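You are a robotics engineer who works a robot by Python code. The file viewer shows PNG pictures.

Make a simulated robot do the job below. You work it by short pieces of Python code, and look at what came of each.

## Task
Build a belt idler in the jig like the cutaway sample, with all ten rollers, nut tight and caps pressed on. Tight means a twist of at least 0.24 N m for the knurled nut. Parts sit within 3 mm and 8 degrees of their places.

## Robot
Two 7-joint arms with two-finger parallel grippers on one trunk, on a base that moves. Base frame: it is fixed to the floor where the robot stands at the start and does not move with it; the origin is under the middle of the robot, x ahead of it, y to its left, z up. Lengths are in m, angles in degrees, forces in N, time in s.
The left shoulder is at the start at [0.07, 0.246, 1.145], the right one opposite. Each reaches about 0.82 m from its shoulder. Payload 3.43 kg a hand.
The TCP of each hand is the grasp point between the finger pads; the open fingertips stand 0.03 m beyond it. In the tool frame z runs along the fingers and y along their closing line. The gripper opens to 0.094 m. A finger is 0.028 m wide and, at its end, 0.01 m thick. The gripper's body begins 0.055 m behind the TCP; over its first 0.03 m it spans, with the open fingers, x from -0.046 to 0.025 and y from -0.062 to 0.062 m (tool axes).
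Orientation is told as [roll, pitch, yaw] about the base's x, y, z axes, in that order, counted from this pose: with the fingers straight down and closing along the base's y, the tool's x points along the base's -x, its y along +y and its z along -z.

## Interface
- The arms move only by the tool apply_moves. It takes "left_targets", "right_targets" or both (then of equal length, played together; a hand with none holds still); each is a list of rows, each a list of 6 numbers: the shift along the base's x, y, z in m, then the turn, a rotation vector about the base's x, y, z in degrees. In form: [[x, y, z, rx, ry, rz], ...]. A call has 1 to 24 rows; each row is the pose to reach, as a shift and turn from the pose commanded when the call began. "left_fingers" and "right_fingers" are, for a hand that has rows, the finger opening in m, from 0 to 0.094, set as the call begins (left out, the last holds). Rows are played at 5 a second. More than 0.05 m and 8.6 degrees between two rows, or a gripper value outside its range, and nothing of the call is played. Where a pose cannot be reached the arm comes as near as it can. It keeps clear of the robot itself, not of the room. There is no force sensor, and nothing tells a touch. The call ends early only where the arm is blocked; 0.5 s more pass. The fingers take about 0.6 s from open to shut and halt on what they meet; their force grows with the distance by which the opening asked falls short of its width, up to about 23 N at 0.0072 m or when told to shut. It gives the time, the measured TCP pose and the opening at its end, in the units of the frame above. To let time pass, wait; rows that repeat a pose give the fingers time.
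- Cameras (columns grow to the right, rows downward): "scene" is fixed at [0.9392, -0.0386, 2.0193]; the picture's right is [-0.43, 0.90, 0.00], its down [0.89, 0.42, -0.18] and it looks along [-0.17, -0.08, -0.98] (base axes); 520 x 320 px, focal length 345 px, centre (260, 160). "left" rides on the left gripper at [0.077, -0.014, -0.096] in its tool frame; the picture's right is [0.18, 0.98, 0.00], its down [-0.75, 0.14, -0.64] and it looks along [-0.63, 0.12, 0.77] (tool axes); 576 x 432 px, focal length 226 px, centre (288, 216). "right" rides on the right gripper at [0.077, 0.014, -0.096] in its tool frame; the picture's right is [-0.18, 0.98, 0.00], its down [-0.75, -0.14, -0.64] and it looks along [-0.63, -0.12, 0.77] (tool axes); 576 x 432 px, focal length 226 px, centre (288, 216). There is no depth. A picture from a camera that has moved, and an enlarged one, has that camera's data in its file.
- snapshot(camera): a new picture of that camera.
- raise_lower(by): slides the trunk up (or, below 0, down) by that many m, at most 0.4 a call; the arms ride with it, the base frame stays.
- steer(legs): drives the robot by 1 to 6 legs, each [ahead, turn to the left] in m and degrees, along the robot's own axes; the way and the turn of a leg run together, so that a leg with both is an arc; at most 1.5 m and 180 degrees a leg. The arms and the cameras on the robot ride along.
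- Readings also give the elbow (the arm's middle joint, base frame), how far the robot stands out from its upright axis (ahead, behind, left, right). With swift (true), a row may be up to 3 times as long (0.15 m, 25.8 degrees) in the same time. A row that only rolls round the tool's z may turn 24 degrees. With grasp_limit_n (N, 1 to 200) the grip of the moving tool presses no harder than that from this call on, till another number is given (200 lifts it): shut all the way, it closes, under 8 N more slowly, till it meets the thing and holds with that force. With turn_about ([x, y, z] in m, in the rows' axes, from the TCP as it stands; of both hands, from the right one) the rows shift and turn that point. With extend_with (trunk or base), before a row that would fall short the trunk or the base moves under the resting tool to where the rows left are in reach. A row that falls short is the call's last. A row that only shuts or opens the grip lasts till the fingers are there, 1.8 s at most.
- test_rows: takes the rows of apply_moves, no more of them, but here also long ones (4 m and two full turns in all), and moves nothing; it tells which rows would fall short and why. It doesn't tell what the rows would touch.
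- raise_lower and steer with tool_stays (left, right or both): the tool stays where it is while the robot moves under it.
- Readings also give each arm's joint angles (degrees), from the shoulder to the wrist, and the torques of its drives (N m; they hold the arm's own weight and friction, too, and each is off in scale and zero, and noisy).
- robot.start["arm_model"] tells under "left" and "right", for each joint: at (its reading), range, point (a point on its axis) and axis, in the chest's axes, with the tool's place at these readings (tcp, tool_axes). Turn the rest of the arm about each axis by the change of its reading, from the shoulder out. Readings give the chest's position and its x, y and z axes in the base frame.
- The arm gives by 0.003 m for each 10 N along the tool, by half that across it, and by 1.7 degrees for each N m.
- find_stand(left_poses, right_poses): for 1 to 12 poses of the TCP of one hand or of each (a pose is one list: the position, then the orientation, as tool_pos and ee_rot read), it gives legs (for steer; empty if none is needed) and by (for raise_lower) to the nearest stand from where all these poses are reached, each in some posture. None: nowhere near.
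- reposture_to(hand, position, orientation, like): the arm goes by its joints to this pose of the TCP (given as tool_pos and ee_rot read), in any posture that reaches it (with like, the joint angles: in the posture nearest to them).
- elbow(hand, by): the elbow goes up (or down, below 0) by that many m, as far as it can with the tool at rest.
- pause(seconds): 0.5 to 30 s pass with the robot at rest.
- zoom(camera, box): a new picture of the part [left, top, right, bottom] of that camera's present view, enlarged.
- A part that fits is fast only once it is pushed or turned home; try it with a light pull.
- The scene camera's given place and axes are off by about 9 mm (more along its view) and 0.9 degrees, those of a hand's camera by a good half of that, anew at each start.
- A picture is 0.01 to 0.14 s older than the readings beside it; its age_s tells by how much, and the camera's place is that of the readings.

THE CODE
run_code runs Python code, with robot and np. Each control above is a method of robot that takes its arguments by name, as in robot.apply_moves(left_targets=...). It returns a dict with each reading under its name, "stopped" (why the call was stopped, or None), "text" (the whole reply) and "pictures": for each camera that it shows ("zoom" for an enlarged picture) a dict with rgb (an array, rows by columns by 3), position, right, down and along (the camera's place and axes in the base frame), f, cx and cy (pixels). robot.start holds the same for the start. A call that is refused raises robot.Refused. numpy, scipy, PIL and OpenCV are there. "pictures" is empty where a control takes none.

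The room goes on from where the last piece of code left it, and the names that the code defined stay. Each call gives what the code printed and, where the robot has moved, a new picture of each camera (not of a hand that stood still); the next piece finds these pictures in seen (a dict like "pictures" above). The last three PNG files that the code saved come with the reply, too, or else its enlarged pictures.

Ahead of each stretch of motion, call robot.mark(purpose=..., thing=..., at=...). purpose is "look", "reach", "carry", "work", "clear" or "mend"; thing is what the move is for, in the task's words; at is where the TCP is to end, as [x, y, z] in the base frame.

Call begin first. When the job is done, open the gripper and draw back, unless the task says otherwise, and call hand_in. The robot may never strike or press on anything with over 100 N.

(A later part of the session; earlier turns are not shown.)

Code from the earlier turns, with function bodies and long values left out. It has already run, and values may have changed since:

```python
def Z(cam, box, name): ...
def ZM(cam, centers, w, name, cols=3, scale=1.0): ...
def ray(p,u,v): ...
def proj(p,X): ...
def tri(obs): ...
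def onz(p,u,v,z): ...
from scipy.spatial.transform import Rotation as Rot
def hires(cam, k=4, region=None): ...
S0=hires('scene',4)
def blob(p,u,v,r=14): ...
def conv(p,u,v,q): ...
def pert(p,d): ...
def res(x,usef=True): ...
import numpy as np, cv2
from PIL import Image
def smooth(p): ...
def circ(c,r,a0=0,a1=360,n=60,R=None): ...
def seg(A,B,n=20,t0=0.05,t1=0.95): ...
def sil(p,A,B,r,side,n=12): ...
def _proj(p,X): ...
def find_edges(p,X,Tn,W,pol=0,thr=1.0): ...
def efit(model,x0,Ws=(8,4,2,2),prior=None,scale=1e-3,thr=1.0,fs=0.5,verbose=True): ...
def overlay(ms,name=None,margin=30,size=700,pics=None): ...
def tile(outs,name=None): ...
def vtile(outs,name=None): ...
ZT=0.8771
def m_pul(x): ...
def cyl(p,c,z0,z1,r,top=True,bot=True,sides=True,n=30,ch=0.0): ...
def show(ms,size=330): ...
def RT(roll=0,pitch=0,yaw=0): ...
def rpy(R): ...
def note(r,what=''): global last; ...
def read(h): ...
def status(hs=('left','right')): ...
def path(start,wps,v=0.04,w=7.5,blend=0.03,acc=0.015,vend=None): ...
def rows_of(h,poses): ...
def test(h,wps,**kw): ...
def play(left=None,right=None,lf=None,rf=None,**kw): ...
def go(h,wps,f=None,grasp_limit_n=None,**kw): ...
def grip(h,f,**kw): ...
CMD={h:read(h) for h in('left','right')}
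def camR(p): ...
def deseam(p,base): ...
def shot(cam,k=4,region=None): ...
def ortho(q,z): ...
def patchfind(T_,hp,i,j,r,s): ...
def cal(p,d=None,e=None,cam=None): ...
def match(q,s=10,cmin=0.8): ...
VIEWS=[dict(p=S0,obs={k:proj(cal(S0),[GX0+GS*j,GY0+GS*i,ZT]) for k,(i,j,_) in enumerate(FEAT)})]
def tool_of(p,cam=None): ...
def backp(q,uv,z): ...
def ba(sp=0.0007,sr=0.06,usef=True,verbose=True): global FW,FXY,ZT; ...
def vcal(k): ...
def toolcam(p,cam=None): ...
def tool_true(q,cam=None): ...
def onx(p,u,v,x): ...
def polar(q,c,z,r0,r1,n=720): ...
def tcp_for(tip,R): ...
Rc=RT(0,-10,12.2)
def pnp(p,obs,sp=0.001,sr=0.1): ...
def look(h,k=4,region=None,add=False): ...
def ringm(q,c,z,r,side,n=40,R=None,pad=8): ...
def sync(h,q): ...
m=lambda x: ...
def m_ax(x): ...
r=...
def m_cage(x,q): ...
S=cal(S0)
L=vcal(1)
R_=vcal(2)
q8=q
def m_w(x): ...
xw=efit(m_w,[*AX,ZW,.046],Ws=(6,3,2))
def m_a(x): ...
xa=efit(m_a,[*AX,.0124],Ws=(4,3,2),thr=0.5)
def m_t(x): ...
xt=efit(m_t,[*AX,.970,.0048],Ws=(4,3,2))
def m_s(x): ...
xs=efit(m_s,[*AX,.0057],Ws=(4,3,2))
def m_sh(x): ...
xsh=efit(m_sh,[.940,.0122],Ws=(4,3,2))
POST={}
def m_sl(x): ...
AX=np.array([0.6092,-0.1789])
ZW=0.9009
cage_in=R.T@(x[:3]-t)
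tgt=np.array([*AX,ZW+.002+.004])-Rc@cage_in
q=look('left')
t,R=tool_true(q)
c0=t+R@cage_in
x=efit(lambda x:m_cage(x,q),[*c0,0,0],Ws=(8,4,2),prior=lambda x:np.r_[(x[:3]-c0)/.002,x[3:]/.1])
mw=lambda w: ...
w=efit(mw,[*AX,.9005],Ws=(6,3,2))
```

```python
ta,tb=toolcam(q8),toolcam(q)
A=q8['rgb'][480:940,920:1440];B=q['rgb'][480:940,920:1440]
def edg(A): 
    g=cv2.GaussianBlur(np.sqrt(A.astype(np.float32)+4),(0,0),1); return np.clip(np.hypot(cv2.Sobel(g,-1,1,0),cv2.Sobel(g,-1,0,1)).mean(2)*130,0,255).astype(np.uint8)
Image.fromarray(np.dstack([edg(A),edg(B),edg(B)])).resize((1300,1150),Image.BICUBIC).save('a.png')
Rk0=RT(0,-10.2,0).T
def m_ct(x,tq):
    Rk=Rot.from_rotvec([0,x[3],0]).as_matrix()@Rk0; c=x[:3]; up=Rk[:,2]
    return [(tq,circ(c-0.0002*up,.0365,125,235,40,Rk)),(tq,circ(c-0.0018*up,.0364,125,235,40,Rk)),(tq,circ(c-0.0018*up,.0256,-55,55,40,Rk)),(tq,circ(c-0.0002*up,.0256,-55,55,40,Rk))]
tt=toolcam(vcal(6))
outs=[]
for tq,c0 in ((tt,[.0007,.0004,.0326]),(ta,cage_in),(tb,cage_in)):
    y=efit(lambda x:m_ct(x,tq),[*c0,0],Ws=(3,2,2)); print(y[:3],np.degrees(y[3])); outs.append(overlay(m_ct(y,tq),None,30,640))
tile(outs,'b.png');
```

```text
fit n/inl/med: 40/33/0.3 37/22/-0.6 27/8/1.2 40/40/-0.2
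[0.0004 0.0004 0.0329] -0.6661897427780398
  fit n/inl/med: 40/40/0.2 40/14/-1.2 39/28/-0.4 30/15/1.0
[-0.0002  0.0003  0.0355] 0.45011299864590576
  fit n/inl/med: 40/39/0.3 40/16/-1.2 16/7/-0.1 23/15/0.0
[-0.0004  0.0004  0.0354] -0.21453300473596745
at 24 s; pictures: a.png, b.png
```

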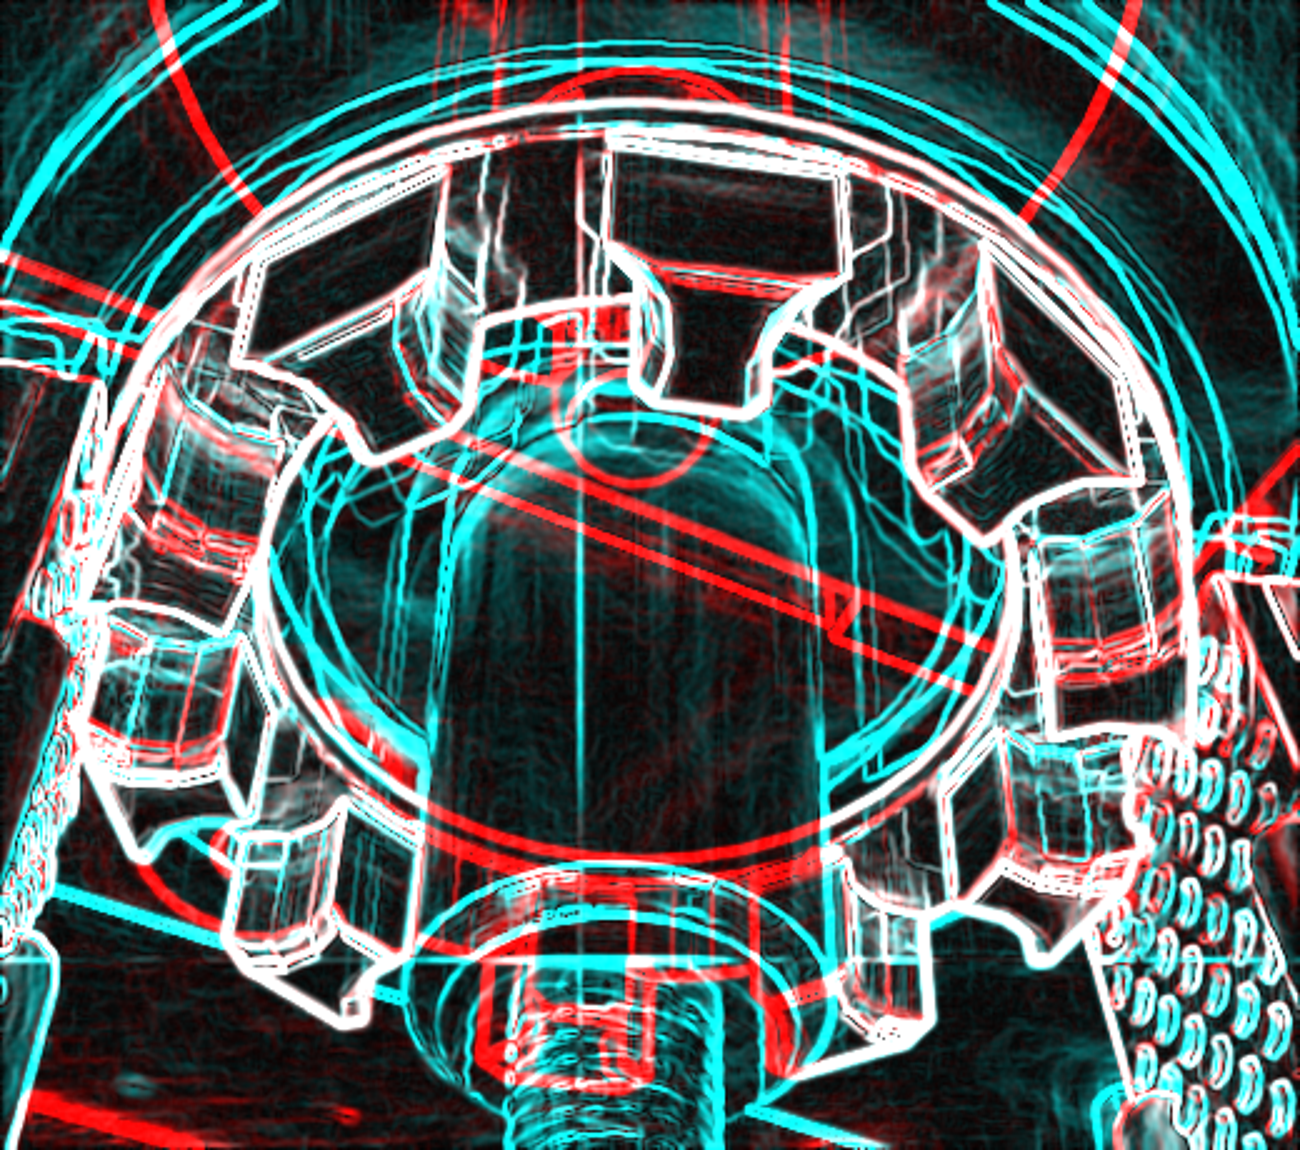

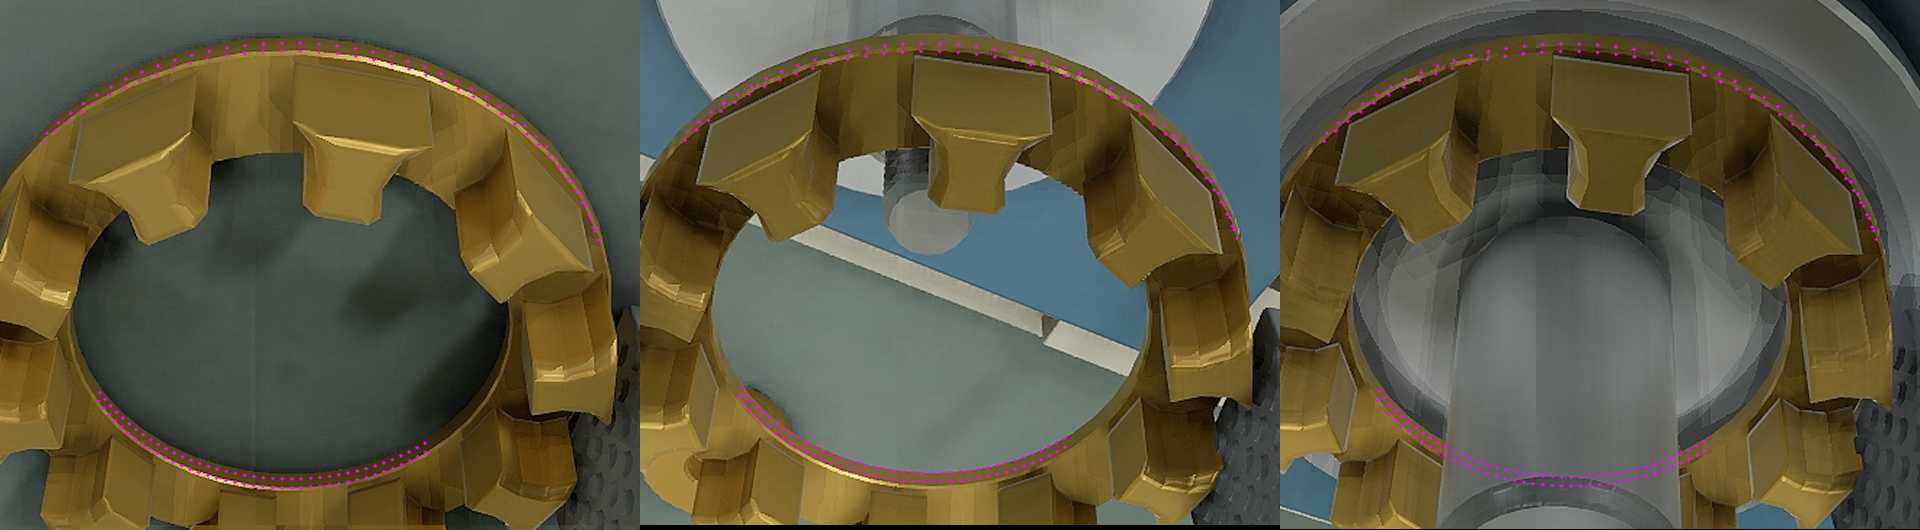

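```python
cage_in=np.array([-0.0003,0.0004,0.0355]); sync('left',q); t,R=CMD['left']; c=t+R@cage_in; print(c)
go('left',[(t+np.array([*AX,ZW+.0021])-c,R)],v=0.003,acc=0.003); status(['left'])
robot.mark(purpose='clear',thing='roller cage',at=(CMD['left'][0]+[0,0,0.09]).tolist())
grip('left',0.082)
q=look('left')
m=lambda x: [ringm(q,x,x[2],.0365,'near',pad=20),(q,circ(x[:3],.0256,-75,-25,20)),(q,circ(x[:3],.0256,40,90,20))]
x=efit(m,[*AX,ZW+.002],Ws=(6,3,2),prior=lambda x:[(x[2]-ZW-.002)/.0001]);print('cage',x,(x[:2]-AX)*1e3)
overlay(m(x)+mw(w),'a.png',60,900);
```

```text
[ 0.6097 -0.1782  0.9072]
left pos [ 0.6003 -0.1803  0.9379] rot [-0.1, -10.1, 12.6] gap 0.0708 | read-cmd mm [-2.6  0.4  0. ] deg [-0.07  0.07  0.19]
   q [115.2, 27.2, 62.9, 116.7, -63.5, -80.5, 119.1] tq [11.2, 0.86, 8.04, -2.31, -0.15, 0.24, 0.0] elbow [0.4837, 0.1138, 1.2459]
   clock 24.8 chest [0.1747, -0.2512, 1.1445] base [0.1749, -0.249, 1.8]
left specks 22 med 0.14 e [-1.28 -0.18 -0.18 -0.01 -0.11  0.01] sd [0.1  0.12 0.08 0.01 0.01 0.01]
   tool [ 0.6018 -0.1812  0.9372] [ -0.14 -10.1   11.98] minus cmd [-1.07 -0.51 -0.72] [-0.11  0.06 -0.43]
  fit n/inl/med: 40/40/0.0 20/18/-0.0 13/12/-0.1
cage [ 0.6083 -0.1793  0.9029] [-0.8617 -0.3698]
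at 25 s; pictures: scene, left, a.png
```

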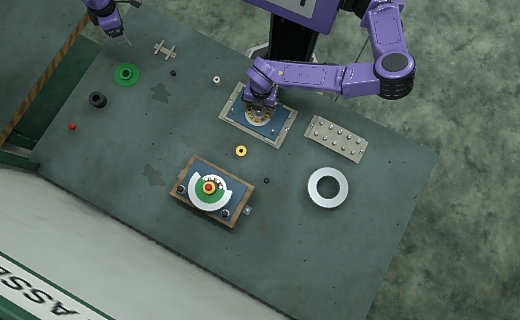

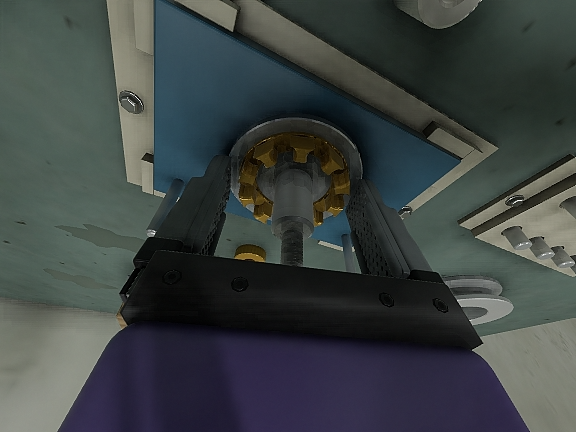

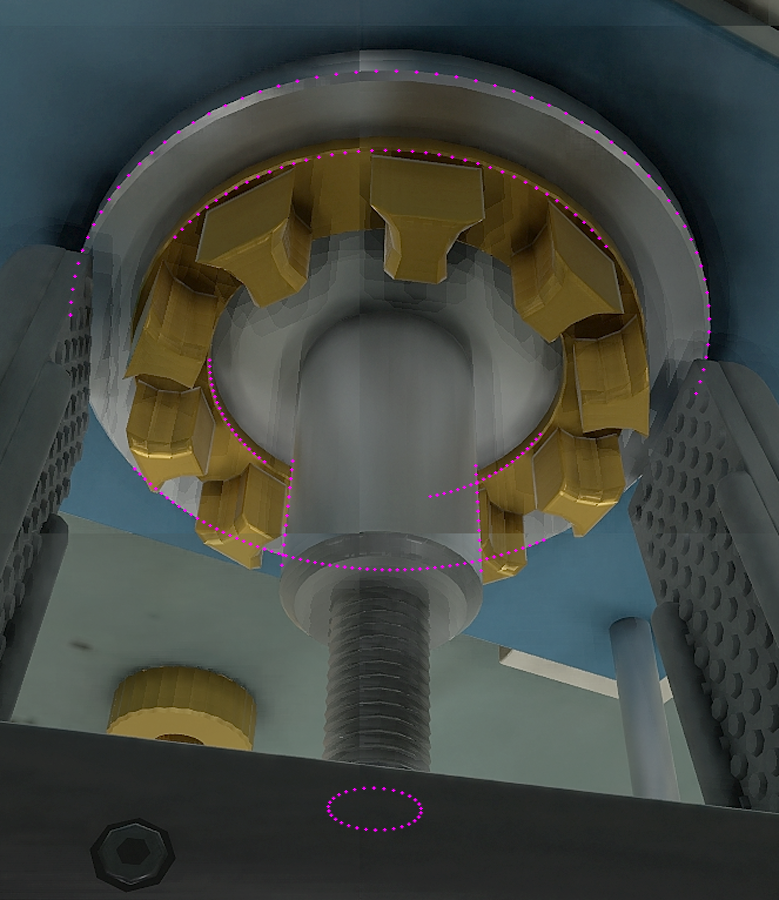

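```python
CAGE=x[:2].copy(); q_cage=q
def m_pul(x):
    c=x[:3]
    return [ringm(S,c,c[2]-.001,x[3],'far'),ringm(S,c,c[2]-.001,x[4],'near'),(L,circ(c-[0,0,.001],x[3],-20,70)),(L,circ(c-[0,0,.001],x[4],110,210)),(S,circ(c-[0,0,.001],x[3]))]
xp=efit(m_pul,[.736,.132,.909,.065,.0375],Ws=(6,3,2));print('pulley',xp,xp[2]-ZT)
sync('left',q); t,R=CMD['left']; R0_=RT(0,0,0)
pre=np.array([xp[0],xp[1]+.05,ZT+.030+.03+.03])
wl=[(t+[0,0,0.10],R),(pre+[-0.02,-0.05,0.06],R0_),(pre,R0_)]
if 'every row' in test('left',wl+[(pre-[0,0,.045],R0_)],blend=0.035):
    robot.mark(purpose='reach',thing='pulley',at=(pre-[0,0,.045]).tolist())
    ps_=path(CMD['left'],wl,blend=0.035,acc=0.012,vend=0.01); print(np.array([p for p,_ in ps_]))
    play(left=ps_); status(['left'])
    q=look('left')
```

```text
fit n/inl/med: 40/40/-0.0 40/40/-0.0 60/60/0.0 60/60/0.0 60/60/-0.0
pulley [0.7359 0.1318 0.9108 0.0646 0.0378] 0.032597298147703735
left 16 rows: every row is in reach
[[ 0.6018 -0.1812  0.9485]
 [ 0.6018 -0.1812  0.9711]
 [ 0.6018 -0.1812  1.0051]
 [ 0.607  -0.1669  1.0354]
 [ 0.6199 -0.1315  1.0357]
 [ 0.6328 -0.0961  1.0347]
 [ 0.6457 -0.0607  1.0337]
 [ 0.6586 -0.0253  1.0327]
 [ 0.6716  0.0102  1.0317]
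 [ 0.6845  0.0456  1.0307]
 [ 0.6974  0.081   1.0297]
 [ 0.7103  0.1164  1.0279]
 [ 0.7218  0.1466  1.0102]
 [ 0.7289  0.1642  0.9893]
 [ 0.7336  0.1759  0.9752]
 [ 0.7359  0.1818  0.9682]]
left pos [0.7356 0.1815 0.9679] rot [0.4, 0.1, 0.4] gap 0.0815 | read-cmd mm [-0.3 -0.3 -0.3] deg [0.4 0.1 0.4]
   q [108.1, 57.0, 65.6, 75.1, -47.0, -101.3, 45.3] tq [13.57, -2.17, 8.69, -1.4, -0.15, 0.18, -0.12] elbow [0.4059, 0.2274, 1.1901]
   clock 29.0 chest [0.1753, -0.2516, 1.143] base [0.1749, -0.249, 1.8]
left specks 16 med 0.14 e [ 1.51 -0.34 -1.22 -0.09  0.16 -0.02] sd [0.12 0.25 0.1  0.04 0.03 0.02]
   tool [0.7377 0.1815 0.969 ] [0.23 0.13 0.19] minus cmd [ 1.85 -0.3   0.75] [0.23 0.13 0.19]
at 29 s; pictures: scene, left, 227_zoom.png, 228_zoom.png, 229_zoom.png
```

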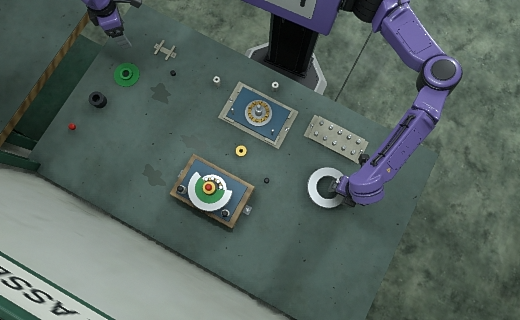

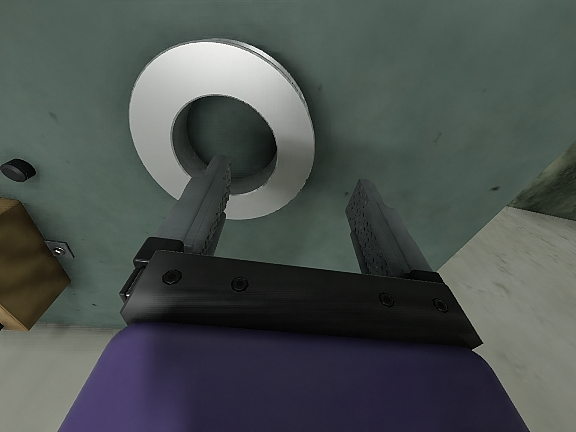

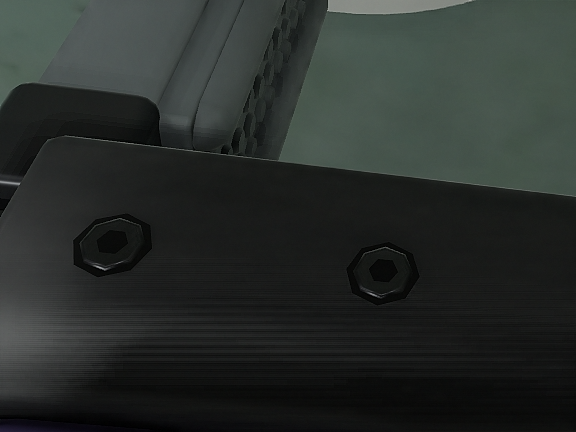

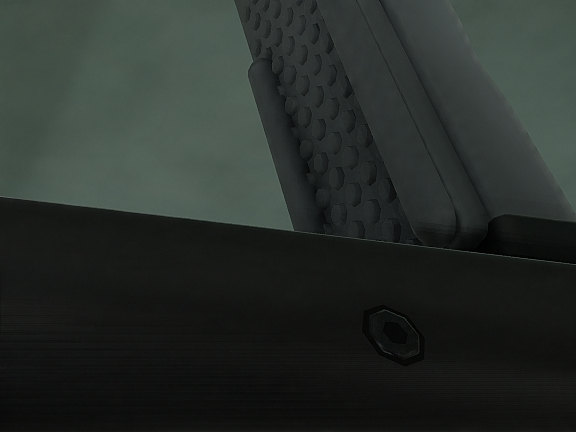

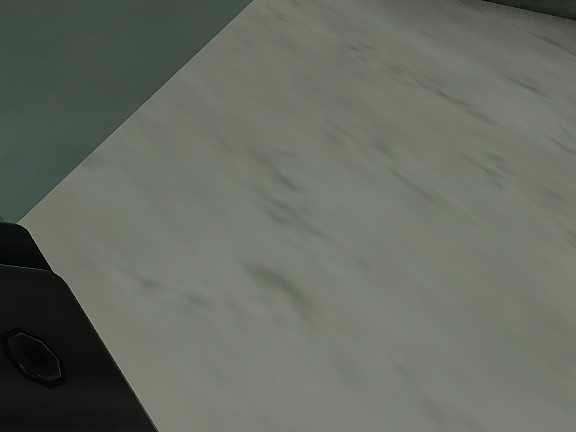

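```python
def scene_at(X,w=80):
    u,v=proj(cal(dict(robot.start['pictures']['scene'],cam='scene')),X); h=w*320/520
    p=dict(robot.zoom(camera='scene',box=[u-w/2,v-h/2,u+w/2,v+h/2])['pictures']['zoom']); p['cam']='scene'; return cal(p)
s1=scene_at([*AX,0.91])
m=lambda x:[(q,circ(x[:3],x[3],-175,-55)),(q,circ(x[:3],x[3],10,90)),(q,circ(x[:3],x[4],100,280)),(q,circ([*x[:2],ZT+.001],x[4],-60,-10)),(S,circ(x[:3],x[3])),(L,circ(x[:3],x[3],-20,70))]
y=efit(m,[*xp[:2],xp[2]-.001,.0648,.0375],Ws=(8,4,2));print('pulley',y,y[2]-ZT)
o1=overlay([a for a in m(y) if a[0] is q],None,30,900)
o2=overlay([(s1,circ([*CAGE,ZW+.002],.0365))],None,30,700)
tile([o1,o2],'a.png')
# tooth top height: outer top edges of the teeth in two views
def teeth(p,c,ph,z,r,hw,ks):
    o=[]
    for k in ks:
        a=np.radians(ph+36*k); e=np.array([np.cos(a),np.sin(a),0]); tn=np.array([-e[1],e[0],0]); C=np.array([c[0],c[1],z])+r*e
        o.append((p,seg(C-hw*tn,C+hw*tn,6)))
    return o
ims=[polar(q_cage,CAGE,ZW+h,0.024,0.038) for h in(.012,.014,.016)]+[polar(s1,CAGE,ZW+.014,0.024,0.038)]
Image.fromarray((255*(np.vstack(ims)/255.)**.6).astype(np.uint8)).resize((1800,600),Image.BICUBIC).save('b.png')
```

```text
fit n/inl/med: 60/60/-0.0 60/60/0.0 60/59/-0.0 31/31/0.1 60/38/-0.6 60/60/0.1
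pulley [0.7364 0.1316 0.9084 0.0654 0.0377] 0.030167609813927743
at 29 s; pictures: a.png, b.png
```

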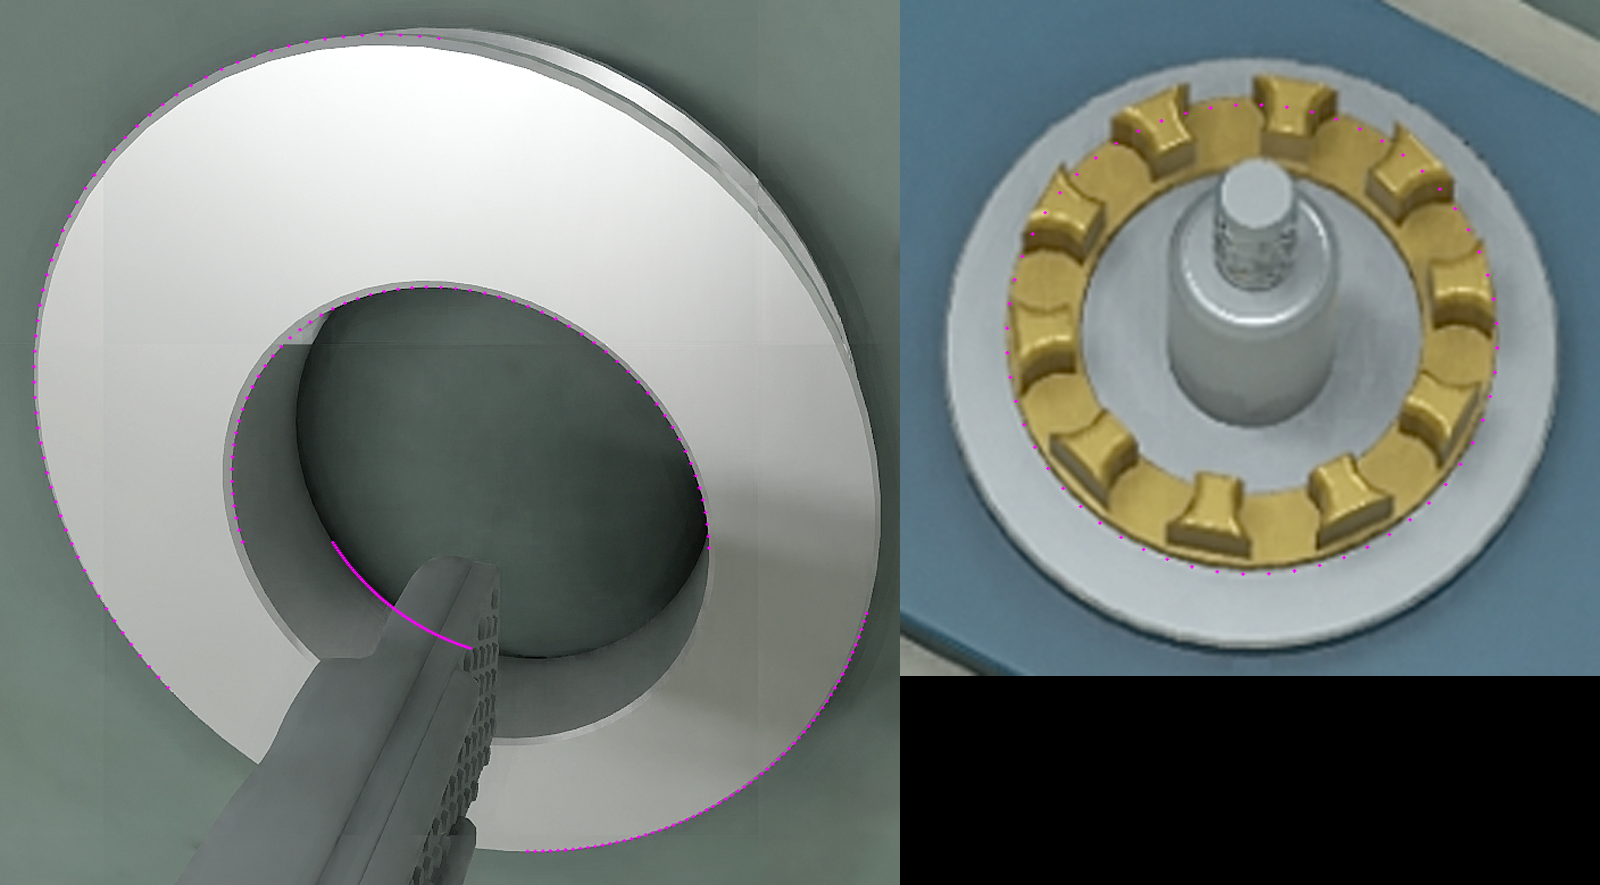

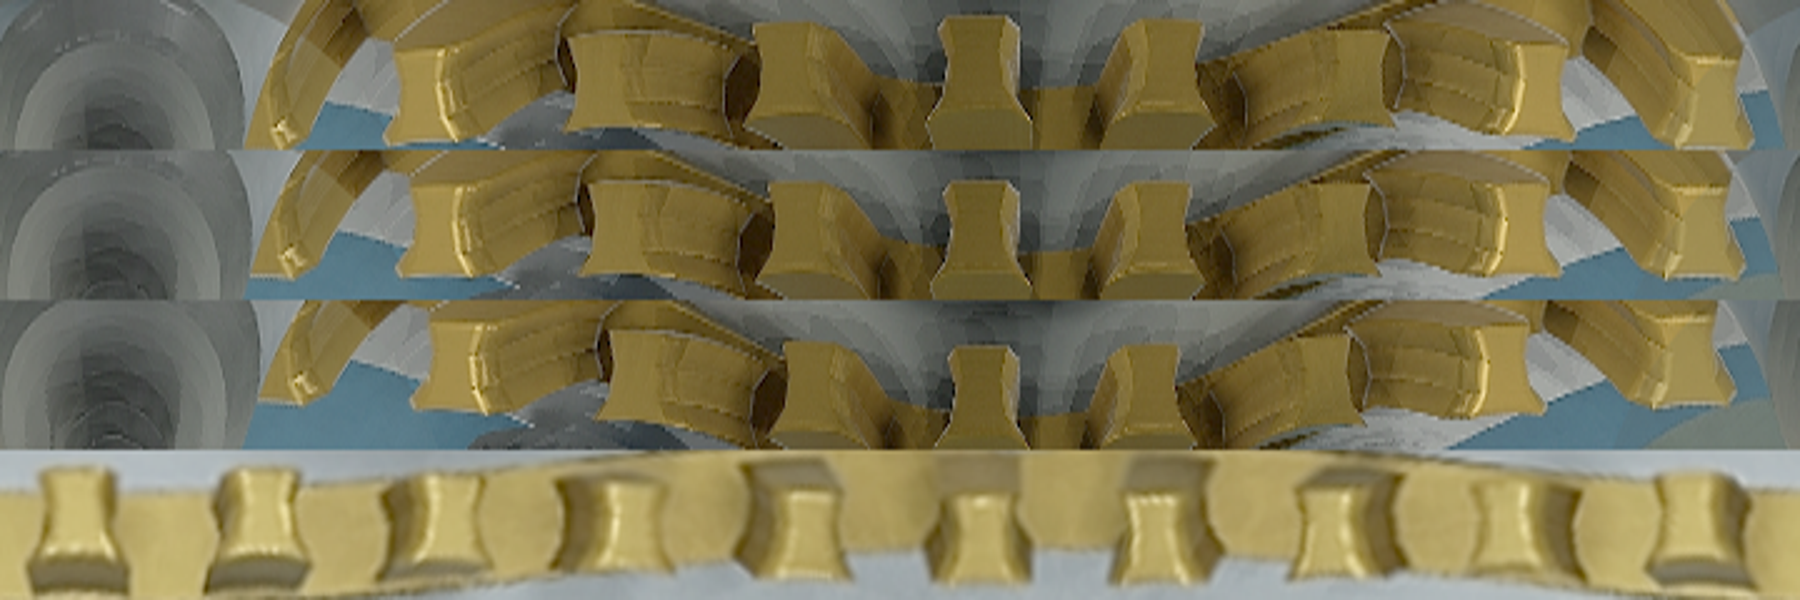

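```python
mw2=lambda w:[(s1,circ([*w[:2],.9005],w[2]))]
w2=efit(mw2,[*AX,.0459],Ws=(4,2));print('washer in scene',w2,(w2[:2]-AX)*1e3)
def m_c2(x,p):
    o=[]
    for k in range(10):
        a=34.3+36*k
        o.append((p,circ([*x[:2],ZW+.0012],x[2],a-4,a+4,4))); o.append((p,circ([*x[:2],ZW+.0012],x[3],a-5,a+5,4)))
    return [(p,(np.vstack([m[1][0] for m in o]),np.vstack([m[1][1] for m in o])))]
x2=efit(lambda x:m_c2(x,s1),[CAGE[0]-.0007,CAGE[1],.0365,.0255],Ws=(5,3,2));print('cage in scene',x2,(x2[:2]-AX)*1e3)
o1=overlay(mw2(w2)+m_c2(x2,s1),None,20,800)
o2=overlay([(q_cage,circ([*x2[:2],ZW+.002],.0365,110,280)),(q_cage,circ([*x2[:2],ZW+.002],.0255)),(q_cage,circ([*x2[:2],ZW+.014],.027,n=120))],None,20,900)
tile([o1,o2],'a.png');
```

```text
fit n/inl/med: 60/60/-0.0
washer in scene [ 0.6094 -0.1789  0.0456] [0.2184 0.0283]
  fit n/inl/med: 79/78/0.0
cage in scene [ 0.6073 -0.1799  0.0369  0.025 ] [-1.8851 -0.9618]
at 29 s; pictures: a.png
```

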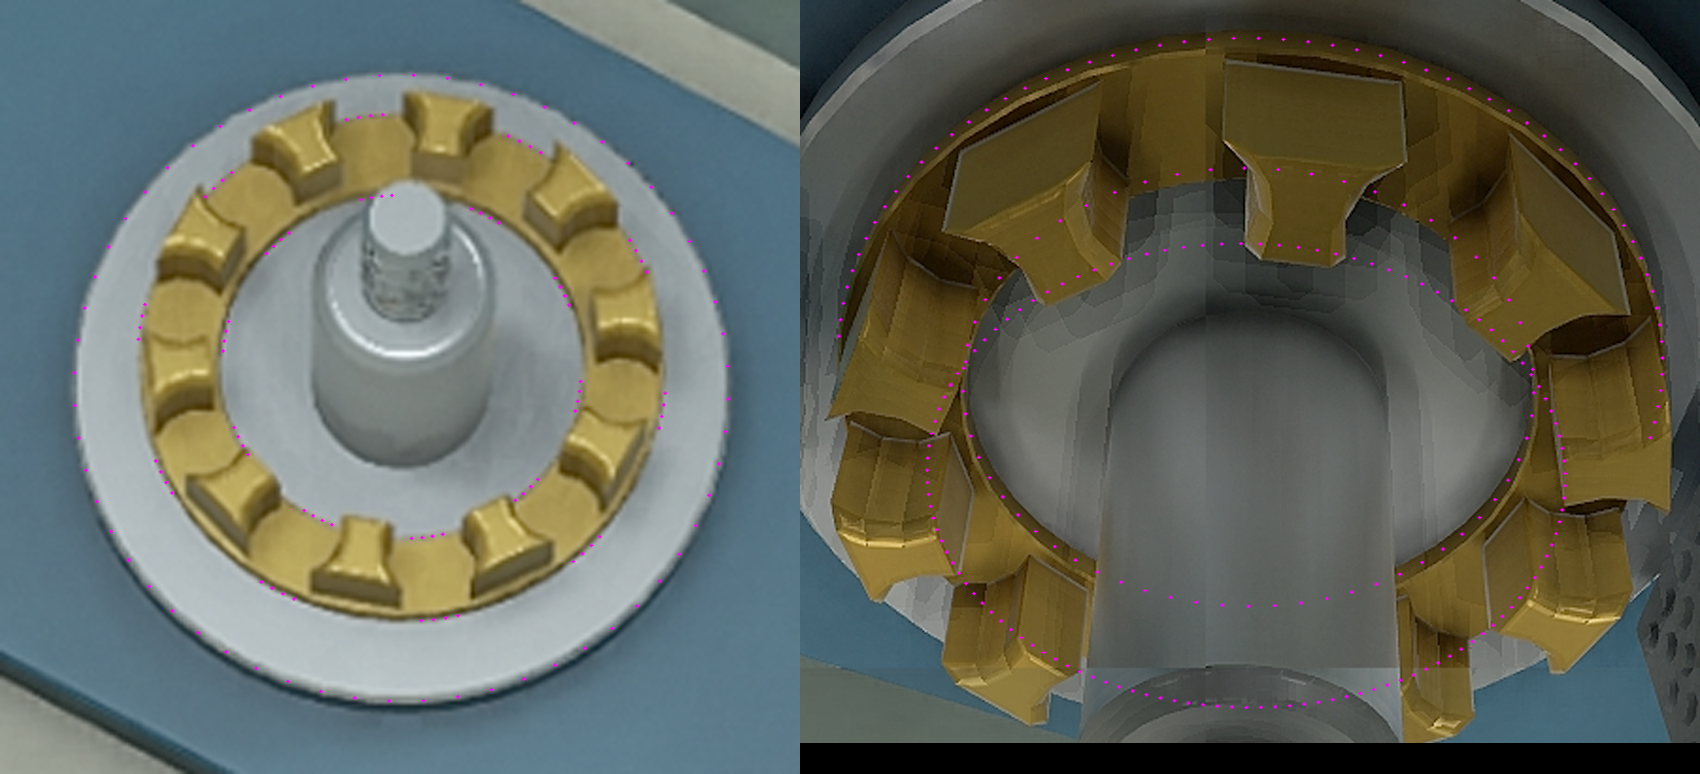

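```python
CAGE=AX+[-.0017,-.0008]; ZW=0.9015
sync('left',q); PUL=y[:2].copy()
go('left',[(np.array([PUL[0],PUL[1]+.0502,ZT+.016+.03]),R0_)],f=0.048,v=0.02,acc=0.008,vend=0.006); status(['left'])
q=look('left')
grip('left',0.0); status(['left'])
q=look('left'); t,R=tool_true(q)
def m_pu(x,q):
    Rk=Rot.from_rotvec([x[3],x[4],0]).as_matrix(); c=x[:3]
    return [(q,circ(c,.0653,-160,-20,50,Rk)),(q,circ(c,.0377,120,260,40,Rk)),(q,circ(c-.0292*Rk[:,2],.0377,-80,-10,20,Rk))]
x=efit(lambda x:m_pu(x,q),[*y[:3],0,0],Ws=(8,4,2),prior=lambda x:np.r_[(x[:3]-y[:3])/.003,x[3:]/.05]);print(x[:3],np.degrees(x[3:]),R.T@(x[:3]-t))
overlay(m_pu(x,q),'a.png',80,1000);
```

```text
left pos [0.7354 0.1809 0.9239] rot [-0.2, 0.0, 0.3] gap 0.0485 | read-cmd mm [-1.  -0.9 -0.3] deg [-0.2 -0.   0.3]
   q [101.9, 57.5, 67.3, 75.1, -51.6, -95.1, 42.6] tq [13.7, -0.81, 9.03, -0.6, -0.06, 0.22, -0.05] elbow [0.408, 0.2318, 1.169]
   clock 30.5 chest [0.1749, -0.2519, 1.1449] base [0.1749, -0.249, 1.8]
left specks 9 med 0.23 e [ 0.66  0.13  0.06 -0.03  0.02  0.04] sd [0.23 0.37 0.23 0.04 0.07 0.04]
   tool [0.7362 0.1826 0.9244] [-0.15 -0.02  0.21] minus cmd [-0.17  0.78  0.14] [-0.15 -0.03  0.21]
left pos [0.735  0.1808 0.9235] rot [-0.2, 0.0, 0.2] gap 0.03 | read-cmd mm [-1.4 -1.  -0.7] deg [-0.2 -0.   0.2]
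   q [101.8, 57.5, 67.2, 75.2, -51.6, -95.1, 42.5] tq [13.76, -2.09, 9.25, -1.55, 0.01, 0.3, -0.1] elbow [0.408, 0.2318, 1.169]
   clock 31.5 chest [0.1746, -0.2518, 1.1449] base [0.1749, -0.249, 1.9]
left specks 9 med 0.21 e [ 0.58 -0.31 -0.24 -0.01 -0.    0.04] sd [0.22 0.37 0.23 0.04 0.07 0.04]
   tool [0.7358 0.1821 0.9237] [-0.14 -0.02  0.1 ] minus cmd [-0.63  0.33 -0.55] [-0.14 -0.02  0.1 ]
  fit n/inl/med: 50/50/0.1 39/39/0.0 20/20/-0.4
[0.7369 0.1324 0.9091] [ 0.159  -0.0874] [-0.001  -0.0497  0.0147]
at 32 s; pictures: scene, left, a.png
```

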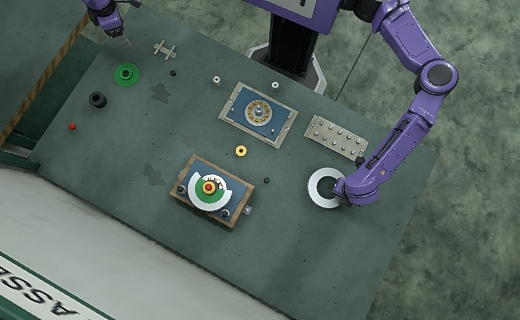

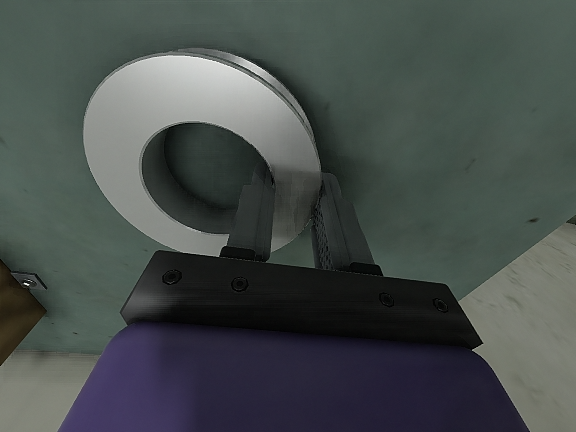

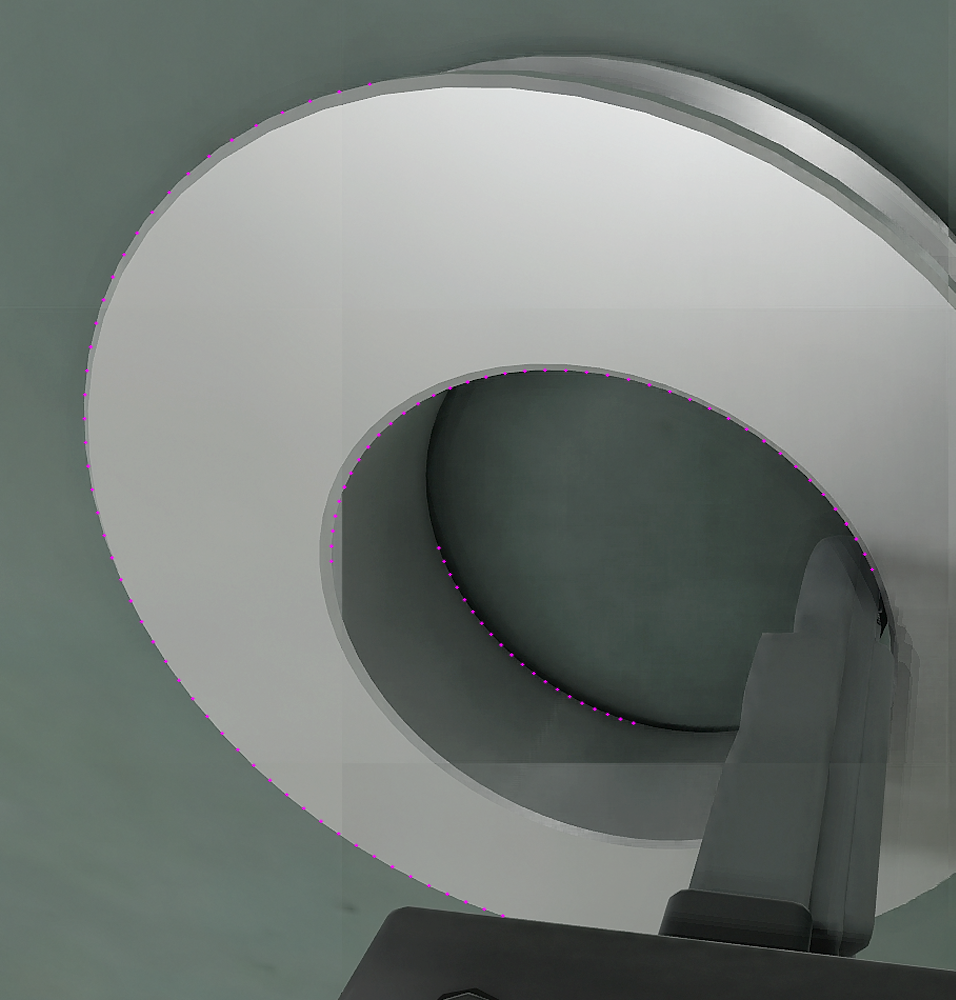

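```python
pul_in=R.T@(x[:3]-t); sync('left',q); t,R=CMD['left']
robot.mark(purpose='carry',thing='pulley',at=[AX[0],AX[1]+.05,ZW+.046])
go('left',[(t+[0,0,0.025],R0_)],v=0.008,acc=0.003); status(['left'])
q=look('left'); t,R=tool_true(q); c0=t+R@pul_in
x=efit(lambda x:m_pu(x,q),[*c0,0,0],Ws=(30,16,8,4,2),prior=lambda x:np.r_[(x[:3]-c0)/.005,x[3:]/.1]);print(x[:3],np.degrees(x[3:]),R.T@(x[:3]-t),pul_in)
overlay(m_pu(x,q),'a.png',80,700);
```

```text
left pos [0.7345 0.1814 0.9494] rot [0.4, 0.1, 0.0] gap 0.03 | read-cmd mm [-1.3 -0.7  0.7] deg [ 0.4  0.1 -0. ]
   q [105.4, 57.7, 66.6, 76.0, -49.6, -98.9, 44.5] tq [17.26, -1.29, 10.71, -1.77, 0.35, 0.25, -0.06] elbow [0.404, 0.2318, 1.1798]
   clock 33.6 chest [0.176, -0.251, 1.1436] base [0.1749, -0.249, 1.8]
left specks 12 med 0.13 e [ 0.14  0.24 -1.7   0.06 -0.01 -0.1 ] sd [0.15 0.3  0.12 0.04 0.04 0.03]
   tool [0.736  0.1827 0.949 ] [0.38 0.03 0.06] minus cmd [0.2  0.56 0.32] [0.38 0.03 0.06]
  fit n/inl/med: 50/50/0.0 39/39/-0.0 20/20/-0.3
[0.7372 0.133  0.9338] [ 0.7466 -0.0583] [-0.0011 -0.0498  0.0148] [-0.001  -0.0497  0.0147]
at 34 s; pictures: scene, left, a.png
```

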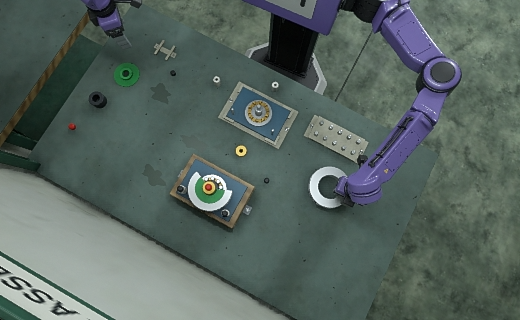

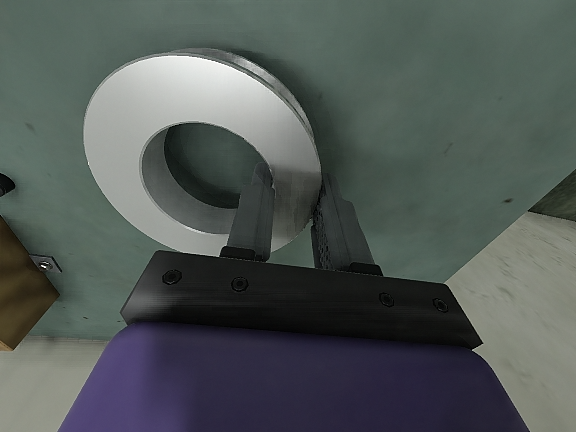

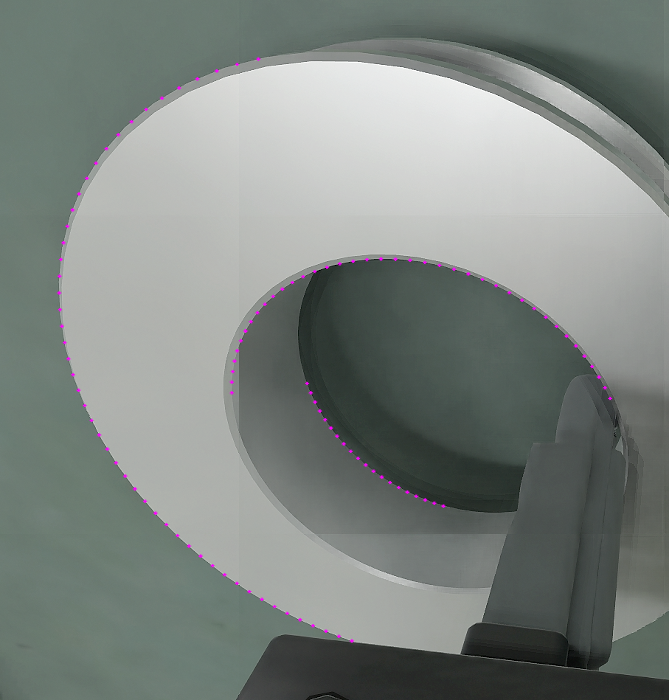

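```python
pul_in=R.T@(x[:3]-t); pulR=R.T@Rot.from_rotvec([x[3],x[4],0]).as_matrix(); sync('left',q); t,R=CMD['left']
Rp=RT(-0.35,0.05,0)
def pul_tcp(xy,zb): return np.array([*xy,zb+.031])-Rp@pul_in
mid=AX+[-.0010,-.0005]
wl=[(t+[-0.01,-0.02,0.09],Rp),(pul_tcp(mid,0.995),Rp),(pul_tcp(mid,ZW+.0175),Rp)]
if 'every row' in test('left',wl,blend=0.018,v=0.03):
    ps_=path(CMD['left'],wl,blend=0.018,v=0.03,acc=0.008,vend=0.005); print(np.array([p for p,_ in ps_])[-9:])
    play(left=ps_); status(['left'])
    q=look('left'); t,R=tool_true(q); c0=t+R@pul_in
    x=efit(lambda x:m_pu(x,q),[*c0,0,0],Ws=(8,4,2),prior=lambda x:np.r_[(x[:3]-c0)/.005,x[3:]/.1]);print(x[:3],np.degrees(x[3:]),R.T@(x[:3]-t),pul_in)
    overlay(m_pu(x,q)+[(q,circ([*CAGE,ZW+.014],.027,n=80)),(q,circ([*AX,.9693],.0049,n=20))],'a.png',60,1000);
```

```text
left 17 rows: every row is in reach
[[ 0.6415 -0.0449  1.0401]
 [ 0.6304 -0.0723  1.0402]
 [ 0.6192 -0.0996  1.0403]
 [ 0.6083 -0.1265  1.0376]
 [ 0.6071 -0.1296  1.0138]
 [ 0.6071 -0.1296  0.9941]
 [ 0.6071 -0.1296  0.9793]
 [ 0.6071 -0.1296  0.9694]
 [ 0.6071 -0.1296  0.9645]]
left pos [ 0.6047 -0.13    0.9646] rot [-1.0, 0.2, 0.0] gap 0.03 | read-cmd mm [-2.4 -0.4  0.1] deg [-0.65  0.15  0.  ]
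   q [114.1, 38.7, 66.1, 114.6, -49.6, -88.5, 94.3] tq [13.73, -0.34, 11.14, -3.22, 0.03, 0.55, -0.09] elbow [0.4594, 0.1647, 1.2338]
   clock 38.6 chest [0.1748, -0.2522, 1.1459] base [0.1749, -0.249, 1.8]
left specks 17 med 0.09 e [-1.59  0.74  0.54 -0.08 -0.02  0.02] sd [0.08 0.1  0.09 0.01 0.02 0.01]
   tool [ 0.6064 -0.1299  0.9654] [-0.87  0.17  0.01] minus cmd [-0.65 -0.35  0.91] [-0.52  0.12  0.01]
  fit n/inl/med: 50/43/-0.0 39/25/0.3 17/16/-0.1
[ 0.6073 -0.1796  0.9511] [-0.9161 -0.1349] [-0.0009 -0.0494  0.015 ] [-0.0011 -0.0498  0.0148]
at 39 s; pictures: scene, left, a.png
```

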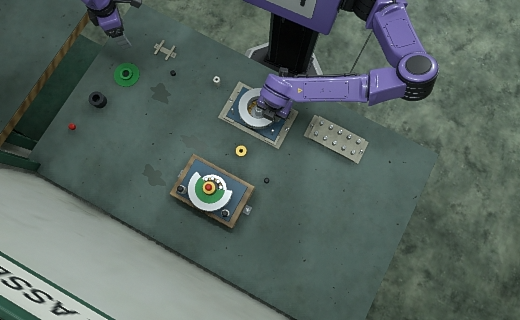

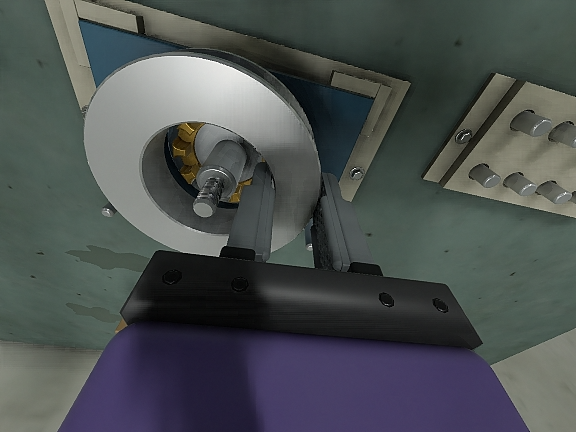

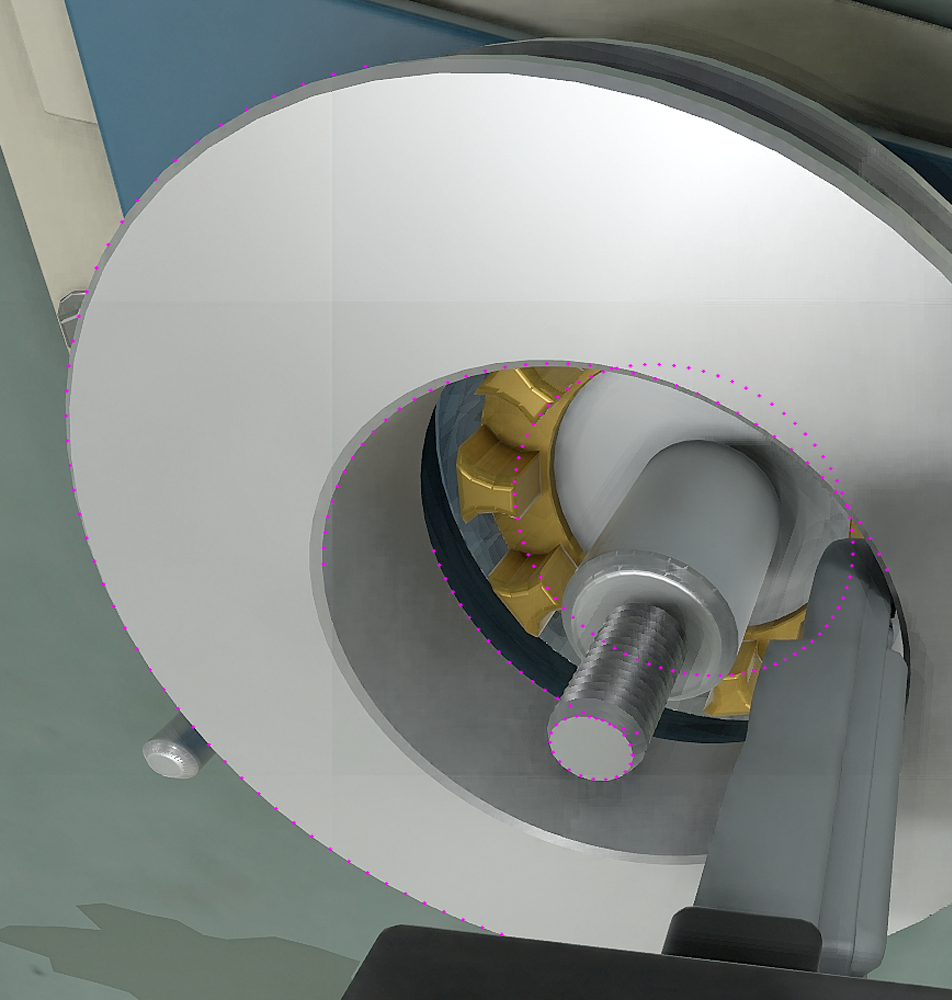

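```python
sync('left',q); t,R=CMD['left']; Rp=RT(-0.3,0.1,0)
def rel(xy,zb): return np.array([*xy,zb+.031])-Rp@pul_in
wl=[(rel(CAGE+[.0003,.0002],ZW+.010),Rp),(rel(AX+[.0003,.0002],ZW+.005),Rp),(rel(AX+[.0003,.0002],ZW+.0004),Rp)]
go('left',wl,v=0.004,acc=0.003,vend=0.002,blend=0.002); status(['left'])
def meas_pul():
    global q,t,R,x
    q=look('left'); t,R=tool_true(q); c0=t+R@pul_in
    x=efit(lambda x:m_pu(x,q)[:2],[*c0,0,0],Ws=(8,4,2),prior=lambda x:np.r_[(x[:3]-c0)/.005,x[3:]/.1]);print(x[:3],np.degrees(x[3:]),'in tool',R.T@(x[:3]-t),'off',(x[:2]-AX)*1e3,'from grip',(c0[:2]-AX)*1e3,c0[2]-.031-ZW)
    overlay(m_pu(x,q)[:2]+[(q,circ([*AX,ZW+.014],.027,n=80)),(q,circ([*AX,.9693],.0049,n=20))],'a.png',60,1000);
meas_pul()
```

```text
left pos [ 0.6064 -0.1295  0.9485] rot [-0.4, 0.0, 0.1] gap 0.03 | read-cmd mm [-2.  -0.6  1.1] deg [-0.1 -0.1  0.1]
   q [112.2, 38.2, 65.3, 114.2, -52.4, -87.2, 94.2] tq [12.61, 0.67, 9.3, -1.4, 0.14, 0.16, -0.04] elbow [0.463, 0.1621, 1.227]
   clock 40.1 chest [0.1749, -0.2516, 1.1447] base [0.1749, -0.249, 1.8]
left specks 13 med 0.08 e [-0.04 -0.97 -0.49  0.12  0.07 -0.02] sd [0.1  0.13 0.11 0.01 0.02 0.01]
   tool [ 0.6087 -0.1294  0.9485] [-0.25  0.08 -0.  ] minus cmd [ 0.34 -0.52  1.1 ] [ 0.05 -0.02 -0.  ]
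  fit n/inl/med: 50/45/-0.0 38/25/0.4
[ 0.6096 -0.1789  0.9338] [-0.3281 -0.1817] in tool [-0.0009 -0.0494  0.015 ] off [0.373  0.0249] from grip [ 0.636  -0.3118] 0.0014568049846186426
at 40 s; pictures: scene, left, a.png
```

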